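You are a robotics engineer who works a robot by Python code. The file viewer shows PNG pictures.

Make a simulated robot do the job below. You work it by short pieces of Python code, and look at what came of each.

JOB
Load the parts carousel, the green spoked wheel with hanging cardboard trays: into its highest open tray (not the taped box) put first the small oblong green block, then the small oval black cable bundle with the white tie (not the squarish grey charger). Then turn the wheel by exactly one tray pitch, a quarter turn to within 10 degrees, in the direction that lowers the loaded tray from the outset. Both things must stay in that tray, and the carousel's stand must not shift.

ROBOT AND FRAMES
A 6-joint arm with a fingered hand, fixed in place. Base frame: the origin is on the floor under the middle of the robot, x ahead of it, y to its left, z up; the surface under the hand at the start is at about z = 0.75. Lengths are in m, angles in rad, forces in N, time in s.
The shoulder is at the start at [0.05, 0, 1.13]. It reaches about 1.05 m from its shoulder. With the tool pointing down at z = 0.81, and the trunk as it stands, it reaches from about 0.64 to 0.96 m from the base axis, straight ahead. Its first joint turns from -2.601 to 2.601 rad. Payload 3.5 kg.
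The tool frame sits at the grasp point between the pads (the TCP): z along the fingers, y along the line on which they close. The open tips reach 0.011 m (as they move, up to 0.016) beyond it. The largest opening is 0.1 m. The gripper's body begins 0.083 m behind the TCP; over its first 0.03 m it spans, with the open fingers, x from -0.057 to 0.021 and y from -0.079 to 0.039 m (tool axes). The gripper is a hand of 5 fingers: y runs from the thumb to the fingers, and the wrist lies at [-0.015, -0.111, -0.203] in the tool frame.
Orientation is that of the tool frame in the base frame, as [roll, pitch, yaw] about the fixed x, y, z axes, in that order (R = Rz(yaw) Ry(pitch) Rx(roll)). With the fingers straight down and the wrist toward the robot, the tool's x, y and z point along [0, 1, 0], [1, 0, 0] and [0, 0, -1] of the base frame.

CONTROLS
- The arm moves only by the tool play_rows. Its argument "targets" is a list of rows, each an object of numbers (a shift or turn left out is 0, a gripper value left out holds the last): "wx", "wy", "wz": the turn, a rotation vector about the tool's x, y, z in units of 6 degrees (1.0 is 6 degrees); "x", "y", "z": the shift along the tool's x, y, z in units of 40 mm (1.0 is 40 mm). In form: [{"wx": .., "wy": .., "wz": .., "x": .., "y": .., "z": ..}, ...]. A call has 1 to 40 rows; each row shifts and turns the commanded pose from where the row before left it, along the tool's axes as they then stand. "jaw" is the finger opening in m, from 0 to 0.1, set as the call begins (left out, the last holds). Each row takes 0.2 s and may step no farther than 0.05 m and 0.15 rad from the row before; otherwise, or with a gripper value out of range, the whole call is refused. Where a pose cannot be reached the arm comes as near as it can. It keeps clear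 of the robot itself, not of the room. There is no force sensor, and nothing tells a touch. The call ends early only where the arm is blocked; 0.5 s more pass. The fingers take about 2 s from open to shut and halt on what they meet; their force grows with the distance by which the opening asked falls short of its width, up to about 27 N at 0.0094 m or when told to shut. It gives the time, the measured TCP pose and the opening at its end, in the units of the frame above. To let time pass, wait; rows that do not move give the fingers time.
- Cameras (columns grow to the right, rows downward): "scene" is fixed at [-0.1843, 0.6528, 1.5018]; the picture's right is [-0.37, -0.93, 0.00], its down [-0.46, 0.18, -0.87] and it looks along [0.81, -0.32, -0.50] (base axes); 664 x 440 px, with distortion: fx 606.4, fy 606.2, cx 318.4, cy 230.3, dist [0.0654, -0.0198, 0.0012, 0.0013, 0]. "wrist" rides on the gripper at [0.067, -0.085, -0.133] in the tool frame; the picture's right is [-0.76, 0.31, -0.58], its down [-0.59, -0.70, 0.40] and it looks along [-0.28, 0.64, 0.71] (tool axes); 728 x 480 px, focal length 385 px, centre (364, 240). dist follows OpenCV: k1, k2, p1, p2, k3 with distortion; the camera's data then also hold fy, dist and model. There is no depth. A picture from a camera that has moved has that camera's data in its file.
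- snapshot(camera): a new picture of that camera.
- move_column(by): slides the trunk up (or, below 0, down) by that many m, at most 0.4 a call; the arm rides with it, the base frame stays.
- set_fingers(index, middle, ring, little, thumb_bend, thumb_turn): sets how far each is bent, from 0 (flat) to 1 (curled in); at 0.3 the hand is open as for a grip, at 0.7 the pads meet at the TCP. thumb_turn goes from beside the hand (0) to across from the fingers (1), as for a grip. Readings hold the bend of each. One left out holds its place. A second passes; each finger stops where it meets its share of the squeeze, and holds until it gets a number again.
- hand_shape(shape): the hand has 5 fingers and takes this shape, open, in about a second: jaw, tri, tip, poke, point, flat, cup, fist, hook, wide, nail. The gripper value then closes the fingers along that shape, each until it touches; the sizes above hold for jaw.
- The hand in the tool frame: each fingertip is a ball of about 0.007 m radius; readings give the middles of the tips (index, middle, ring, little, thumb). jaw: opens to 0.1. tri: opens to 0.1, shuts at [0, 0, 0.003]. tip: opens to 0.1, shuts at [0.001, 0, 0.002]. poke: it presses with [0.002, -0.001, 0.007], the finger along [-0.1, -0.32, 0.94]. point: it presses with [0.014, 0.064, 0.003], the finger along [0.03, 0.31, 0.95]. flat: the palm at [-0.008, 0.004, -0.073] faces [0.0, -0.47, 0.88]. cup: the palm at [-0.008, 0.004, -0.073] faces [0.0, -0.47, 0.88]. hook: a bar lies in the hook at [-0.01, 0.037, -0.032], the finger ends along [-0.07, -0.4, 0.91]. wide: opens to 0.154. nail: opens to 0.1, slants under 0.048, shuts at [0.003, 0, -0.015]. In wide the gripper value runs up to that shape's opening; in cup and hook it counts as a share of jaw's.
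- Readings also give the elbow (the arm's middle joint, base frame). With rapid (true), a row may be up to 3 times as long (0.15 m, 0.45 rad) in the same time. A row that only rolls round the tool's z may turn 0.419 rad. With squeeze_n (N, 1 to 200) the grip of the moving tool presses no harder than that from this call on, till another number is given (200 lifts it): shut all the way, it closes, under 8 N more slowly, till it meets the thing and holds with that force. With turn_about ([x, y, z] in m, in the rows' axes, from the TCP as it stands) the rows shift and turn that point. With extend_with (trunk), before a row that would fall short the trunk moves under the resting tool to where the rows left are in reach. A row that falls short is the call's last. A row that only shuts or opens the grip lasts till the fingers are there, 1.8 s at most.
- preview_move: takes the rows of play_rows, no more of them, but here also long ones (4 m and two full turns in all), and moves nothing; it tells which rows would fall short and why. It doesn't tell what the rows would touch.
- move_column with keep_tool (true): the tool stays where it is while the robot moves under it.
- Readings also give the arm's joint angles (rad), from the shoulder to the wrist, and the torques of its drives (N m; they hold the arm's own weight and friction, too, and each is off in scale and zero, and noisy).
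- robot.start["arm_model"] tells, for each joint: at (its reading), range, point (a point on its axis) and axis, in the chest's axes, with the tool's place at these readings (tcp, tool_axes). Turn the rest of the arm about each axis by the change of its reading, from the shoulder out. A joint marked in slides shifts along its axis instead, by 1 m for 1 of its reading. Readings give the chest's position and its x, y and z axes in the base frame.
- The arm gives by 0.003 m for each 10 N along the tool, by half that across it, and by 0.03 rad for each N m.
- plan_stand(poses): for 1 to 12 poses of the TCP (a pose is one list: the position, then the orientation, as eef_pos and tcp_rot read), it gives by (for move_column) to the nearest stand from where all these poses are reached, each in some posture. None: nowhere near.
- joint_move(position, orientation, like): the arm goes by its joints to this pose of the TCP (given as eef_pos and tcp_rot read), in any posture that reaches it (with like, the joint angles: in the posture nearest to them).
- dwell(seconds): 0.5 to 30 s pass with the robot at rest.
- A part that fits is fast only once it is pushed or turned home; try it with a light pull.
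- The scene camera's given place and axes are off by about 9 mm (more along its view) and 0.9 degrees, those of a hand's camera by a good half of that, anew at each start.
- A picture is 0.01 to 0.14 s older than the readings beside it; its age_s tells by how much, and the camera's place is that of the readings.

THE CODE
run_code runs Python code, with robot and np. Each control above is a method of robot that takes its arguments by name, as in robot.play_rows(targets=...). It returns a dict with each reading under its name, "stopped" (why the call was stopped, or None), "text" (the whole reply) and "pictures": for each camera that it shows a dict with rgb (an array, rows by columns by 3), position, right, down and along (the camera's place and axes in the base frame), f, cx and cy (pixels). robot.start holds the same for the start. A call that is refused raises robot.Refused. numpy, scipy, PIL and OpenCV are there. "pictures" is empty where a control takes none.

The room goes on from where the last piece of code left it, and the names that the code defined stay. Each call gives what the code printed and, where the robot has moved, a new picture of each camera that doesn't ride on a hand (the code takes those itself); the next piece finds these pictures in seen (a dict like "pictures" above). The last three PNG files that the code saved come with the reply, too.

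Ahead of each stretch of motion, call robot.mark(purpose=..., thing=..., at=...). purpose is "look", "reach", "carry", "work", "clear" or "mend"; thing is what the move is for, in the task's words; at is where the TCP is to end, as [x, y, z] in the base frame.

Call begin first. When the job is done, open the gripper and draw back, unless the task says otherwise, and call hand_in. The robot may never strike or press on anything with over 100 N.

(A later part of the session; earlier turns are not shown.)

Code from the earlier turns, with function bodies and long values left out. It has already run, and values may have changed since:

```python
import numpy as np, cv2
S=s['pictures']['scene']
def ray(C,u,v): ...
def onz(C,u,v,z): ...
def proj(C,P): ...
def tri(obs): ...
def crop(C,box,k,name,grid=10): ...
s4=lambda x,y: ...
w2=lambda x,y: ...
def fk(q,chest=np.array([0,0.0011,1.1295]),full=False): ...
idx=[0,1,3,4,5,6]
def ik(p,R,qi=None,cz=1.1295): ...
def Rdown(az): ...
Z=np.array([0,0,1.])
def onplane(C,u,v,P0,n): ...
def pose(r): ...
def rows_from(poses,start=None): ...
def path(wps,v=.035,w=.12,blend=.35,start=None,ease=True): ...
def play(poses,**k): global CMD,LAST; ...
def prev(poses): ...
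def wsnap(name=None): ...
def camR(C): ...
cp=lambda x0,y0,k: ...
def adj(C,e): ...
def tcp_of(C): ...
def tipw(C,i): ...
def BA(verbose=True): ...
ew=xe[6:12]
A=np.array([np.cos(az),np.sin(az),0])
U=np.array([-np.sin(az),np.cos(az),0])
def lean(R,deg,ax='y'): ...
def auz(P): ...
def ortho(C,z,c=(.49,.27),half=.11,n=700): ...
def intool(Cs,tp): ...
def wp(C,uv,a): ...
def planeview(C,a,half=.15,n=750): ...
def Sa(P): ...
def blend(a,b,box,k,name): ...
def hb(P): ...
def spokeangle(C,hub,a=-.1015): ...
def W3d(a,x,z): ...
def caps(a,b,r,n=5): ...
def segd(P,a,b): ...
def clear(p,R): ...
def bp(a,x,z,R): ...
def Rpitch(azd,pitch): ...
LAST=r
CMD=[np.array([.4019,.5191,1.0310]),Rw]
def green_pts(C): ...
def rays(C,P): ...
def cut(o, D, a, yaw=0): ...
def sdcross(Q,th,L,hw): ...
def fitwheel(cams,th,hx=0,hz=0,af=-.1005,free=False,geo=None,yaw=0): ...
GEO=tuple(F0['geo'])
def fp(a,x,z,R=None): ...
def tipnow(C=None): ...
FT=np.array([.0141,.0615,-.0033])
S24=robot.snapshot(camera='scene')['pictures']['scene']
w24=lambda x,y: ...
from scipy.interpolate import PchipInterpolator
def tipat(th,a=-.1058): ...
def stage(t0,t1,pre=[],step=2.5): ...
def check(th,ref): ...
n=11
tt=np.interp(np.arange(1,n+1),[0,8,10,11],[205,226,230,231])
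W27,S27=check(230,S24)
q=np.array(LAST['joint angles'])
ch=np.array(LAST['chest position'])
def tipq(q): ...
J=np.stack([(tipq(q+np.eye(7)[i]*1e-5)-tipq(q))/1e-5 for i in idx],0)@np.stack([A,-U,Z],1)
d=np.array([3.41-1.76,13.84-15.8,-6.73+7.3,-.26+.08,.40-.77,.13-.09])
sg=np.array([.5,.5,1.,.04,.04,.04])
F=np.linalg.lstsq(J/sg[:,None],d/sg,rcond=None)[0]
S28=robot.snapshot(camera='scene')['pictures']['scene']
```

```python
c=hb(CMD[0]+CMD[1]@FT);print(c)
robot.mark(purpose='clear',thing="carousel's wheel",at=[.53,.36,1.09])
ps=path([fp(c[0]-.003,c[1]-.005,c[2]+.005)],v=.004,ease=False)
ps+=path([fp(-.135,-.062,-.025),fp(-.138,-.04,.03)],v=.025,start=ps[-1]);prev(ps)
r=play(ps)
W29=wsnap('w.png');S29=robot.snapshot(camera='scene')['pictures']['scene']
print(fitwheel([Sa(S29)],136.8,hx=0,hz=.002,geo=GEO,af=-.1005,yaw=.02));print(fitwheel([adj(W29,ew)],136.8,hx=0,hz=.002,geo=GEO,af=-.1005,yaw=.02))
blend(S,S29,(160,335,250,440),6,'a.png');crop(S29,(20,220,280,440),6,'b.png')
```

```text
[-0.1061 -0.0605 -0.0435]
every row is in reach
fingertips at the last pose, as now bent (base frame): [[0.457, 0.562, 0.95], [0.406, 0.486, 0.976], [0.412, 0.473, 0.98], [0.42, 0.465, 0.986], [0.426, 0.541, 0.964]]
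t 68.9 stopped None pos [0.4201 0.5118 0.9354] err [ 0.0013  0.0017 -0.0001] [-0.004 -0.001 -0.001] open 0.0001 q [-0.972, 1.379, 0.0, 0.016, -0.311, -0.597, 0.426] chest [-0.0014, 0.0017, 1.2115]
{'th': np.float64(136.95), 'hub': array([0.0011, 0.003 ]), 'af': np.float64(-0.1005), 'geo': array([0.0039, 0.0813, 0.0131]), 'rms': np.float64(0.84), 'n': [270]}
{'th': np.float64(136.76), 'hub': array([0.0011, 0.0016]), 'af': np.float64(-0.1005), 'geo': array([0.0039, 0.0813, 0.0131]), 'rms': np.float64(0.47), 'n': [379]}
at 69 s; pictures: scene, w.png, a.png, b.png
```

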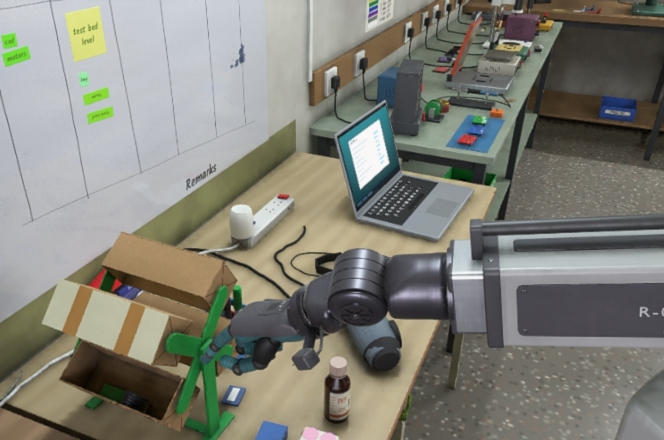

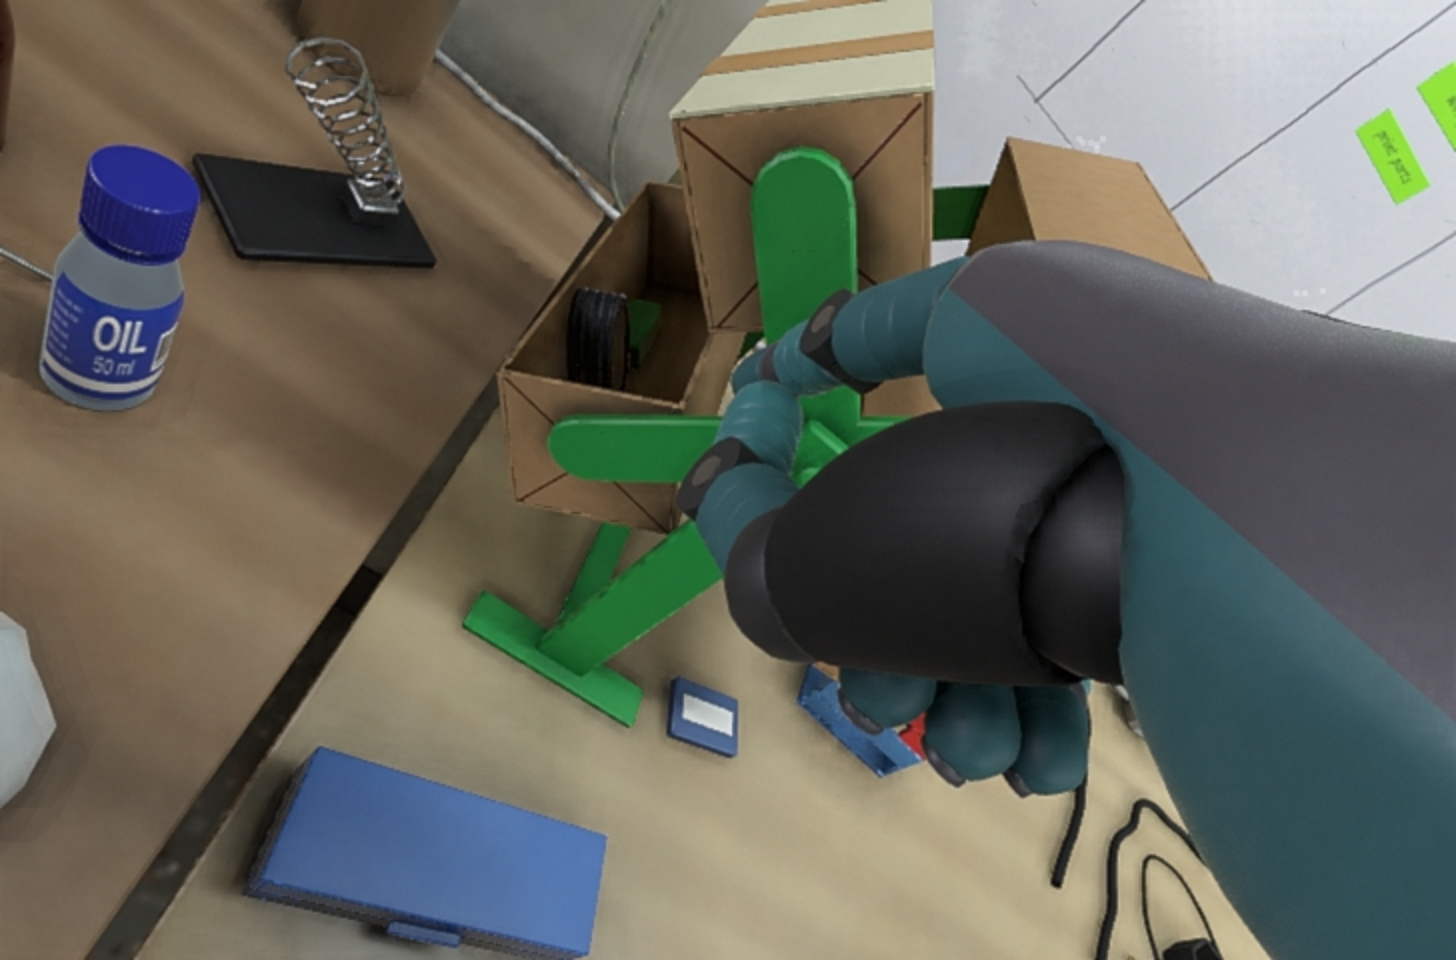

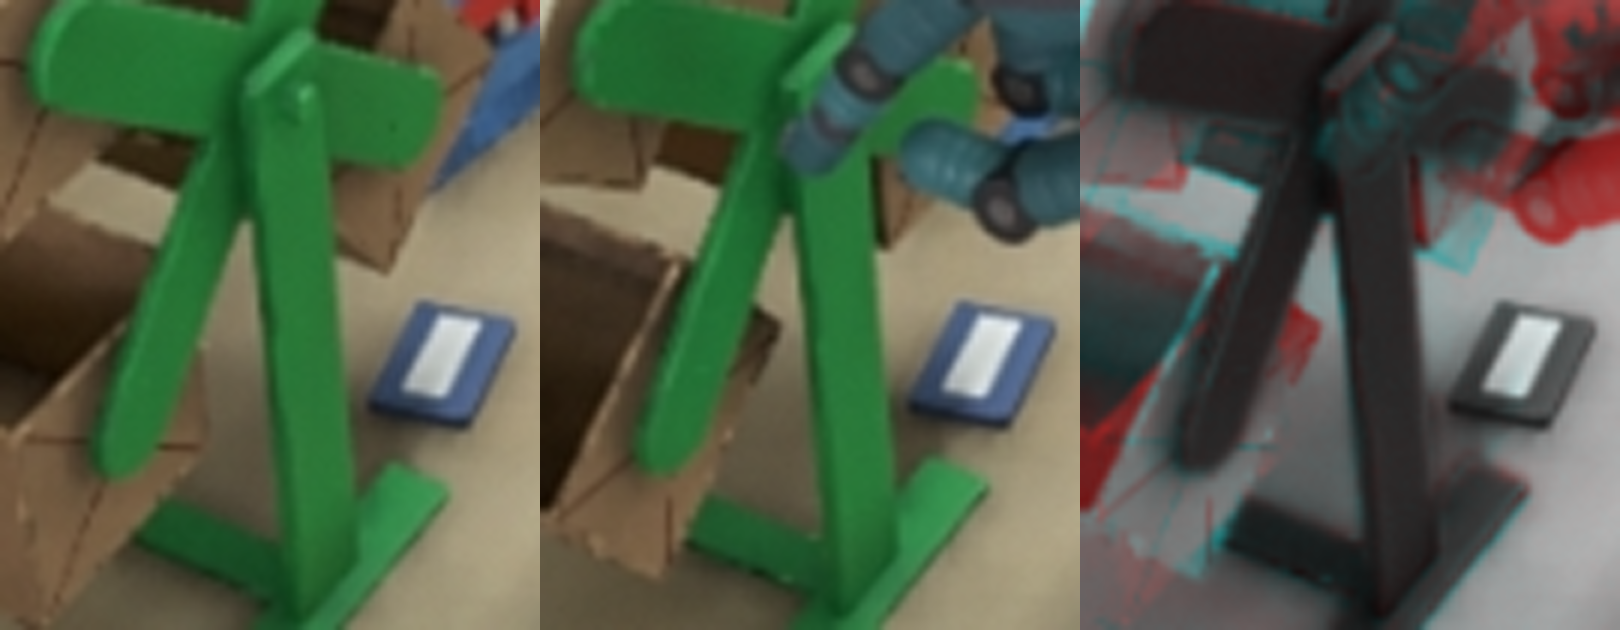

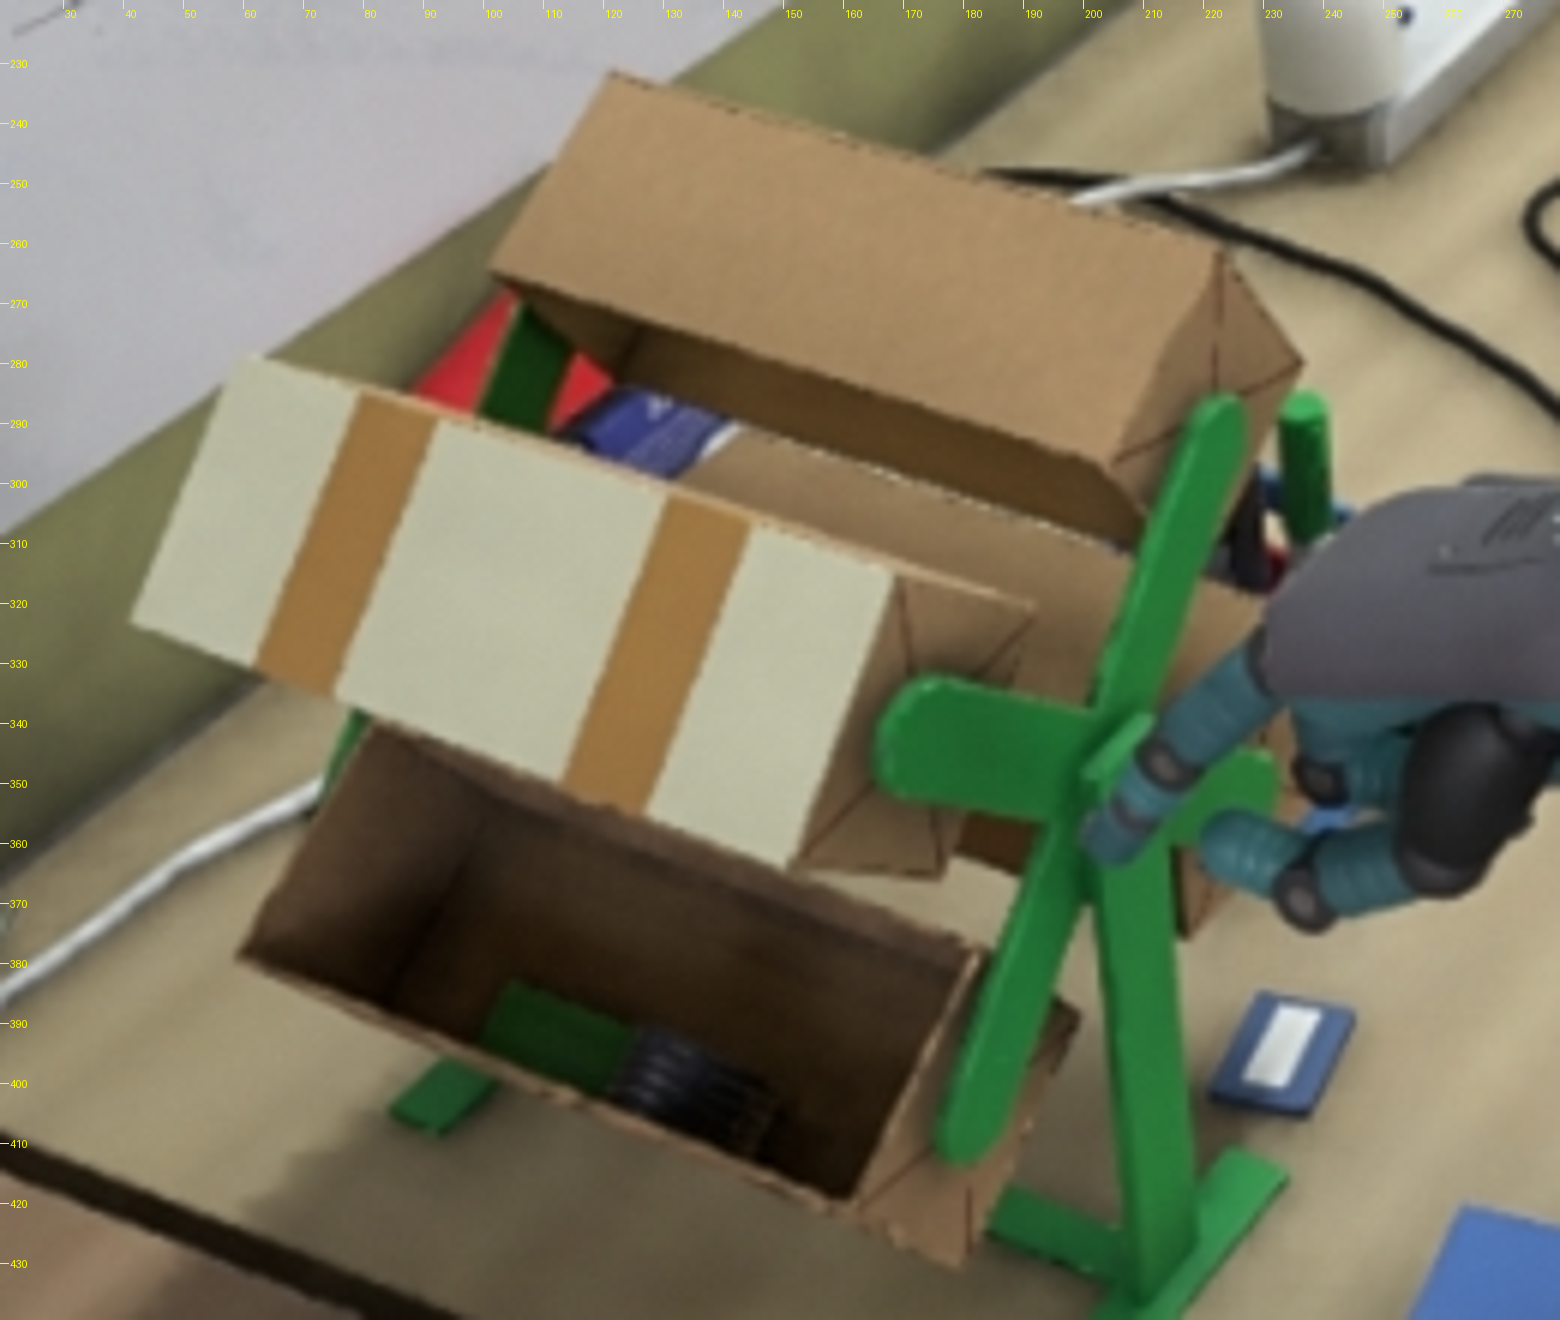

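```python
ps=path([(W3d(-.205,.03,.12),Rdown(40)),([.535,.35,1.11],Rdown(25))],v=.04,blend=.45);prev(ps)
print(np.array([np.r_[hb(p+R@FT),ik(p,R,cz=1.211)[0][3]] for p,R in ps]))
t=robot.preview_move(targets=rows_from(ps))['text']
if t.startswith('every row'):
    robot.mark(purpose='clear',thing="carousel's wheel",at=[.535,.35,1.11])
    r=play(ps);r=robot.hand_shape(shape='jaw');LAST=r;print(r['opening'])
    W30=wsnap('w.png');S30=robot.snapshot(camera='scene')['pictures']['scene']
    print(fitwheel([Sa(S30)],136.8,hx=0,hz=.002,geo=GEO,af=-.1005,yaw=.02))
    blend(S,S30,(20,140,520,440),1,'a.png');crop(S30,(20,220,280,440),6,'b.png')
```

```text
every row is in reach
fingertips at the last pose, as now bent (base frame): [[0.586, 0.388, 1.112], [0.522, 0.334, 1.154], [0.525, 0.32, 1.159], [0.532, 0.31, 1.164], [0.555, 0.379, 1.133]]
[[-0.1386 -0.0316  0.0435  0.0124]
 [-0.1399 -0.0158  0.0689  0.0119]
 [-0.1416  0.0038  0.0977  0.0153]
 [-0.1438  0.029   0.1218  0.0194]
 [-0.1463  0.0625  0.143   0.0157]
 [-0.1494  0.1     0.1601  0.0133]
 [-0.1527  0.1376  0.177   0.0134]
 [-0.1551  0.164   0.1888  0.015 ]
 [-0.1562  0.1753  0.1938  0.016 ]]
t 71.2 stopped None pos [0.5354 0.3495 1.1086] err [ 0.0004 -0.0005 -0.0014] [-0.002  0.002 -0.002] open 0.0001 q [-0.632, 1.775, 0.0, 0.017, -0.127, -1.145, 0.211] chest [-0.0016, 0.0011, 1.2101]
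0.0984
{'th': np.float64(136.96), 'hub': array([0.001, 0.003]), 'af': np.float64(-0.1005), 'geo': array([0.0039, 0.0813, 0.0131]), 'rms': np.float64(0.74), 'n': [289]}
at 72 s; pictures: scene, w.png, a.png, b.png
```

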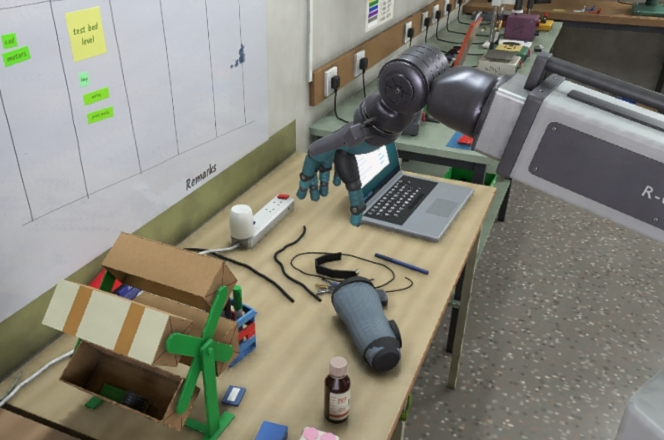

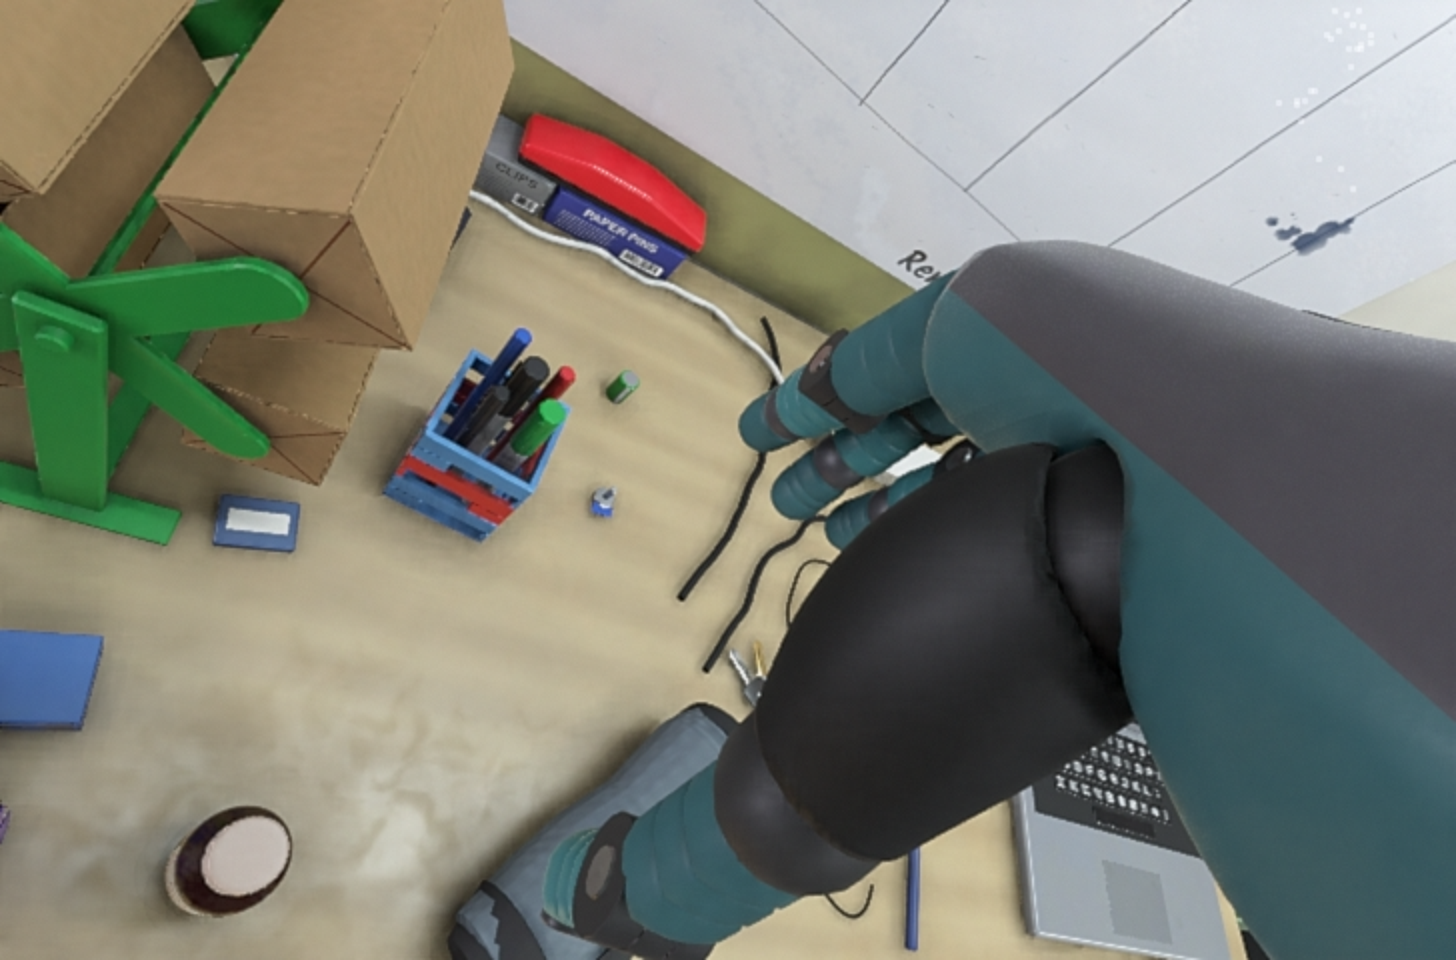

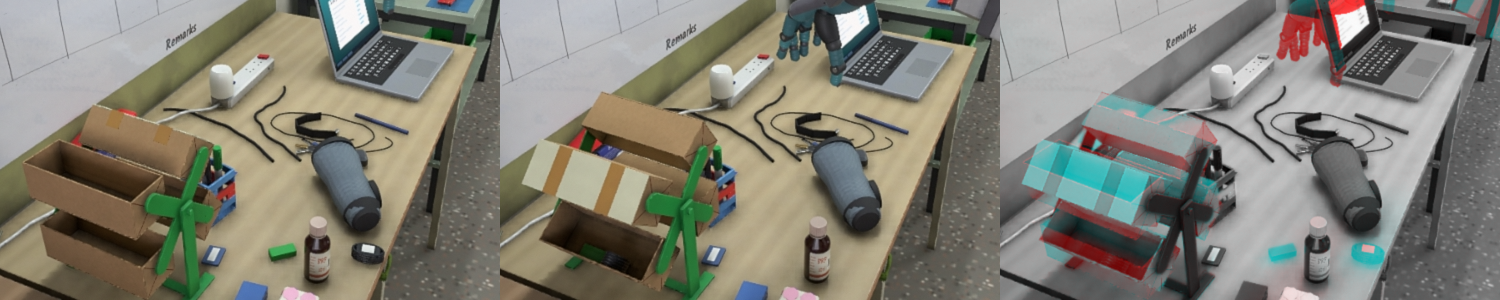

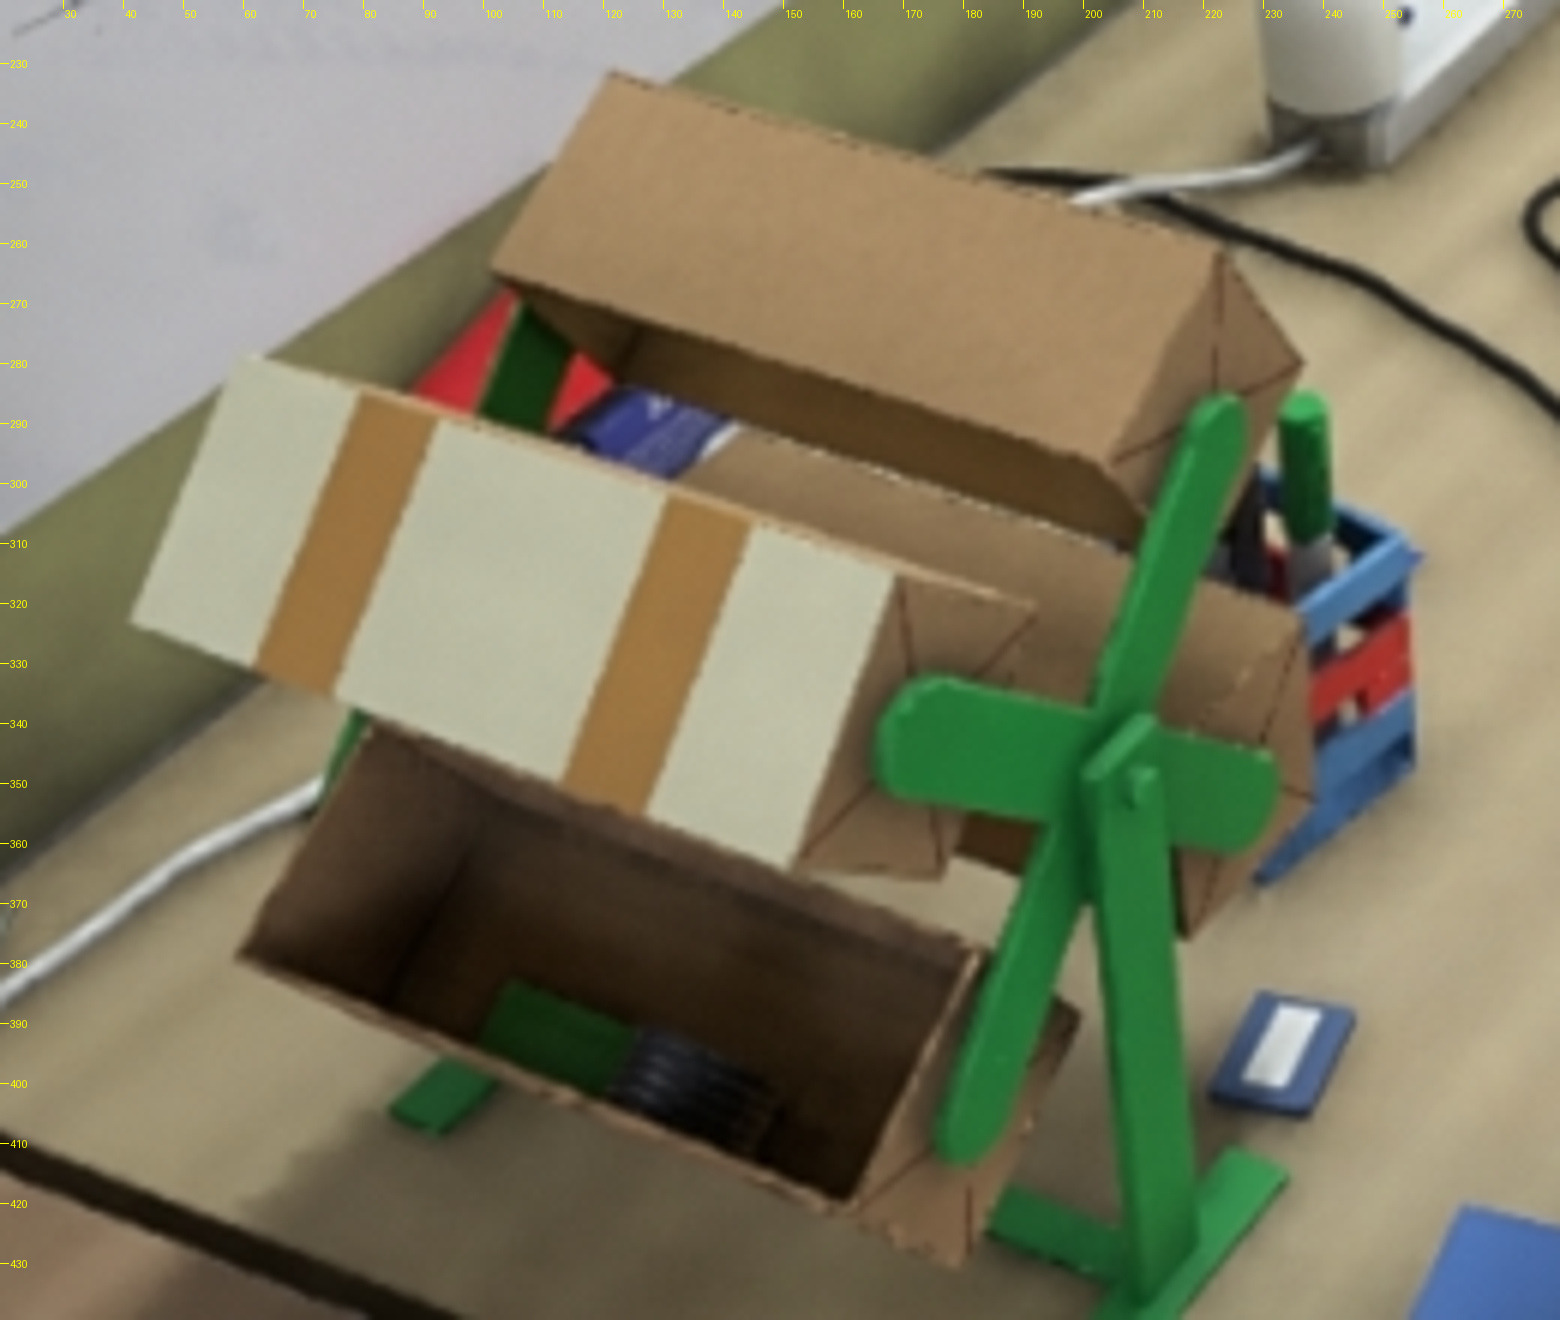

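Request:
hand_in()

```text
Handed in.
```

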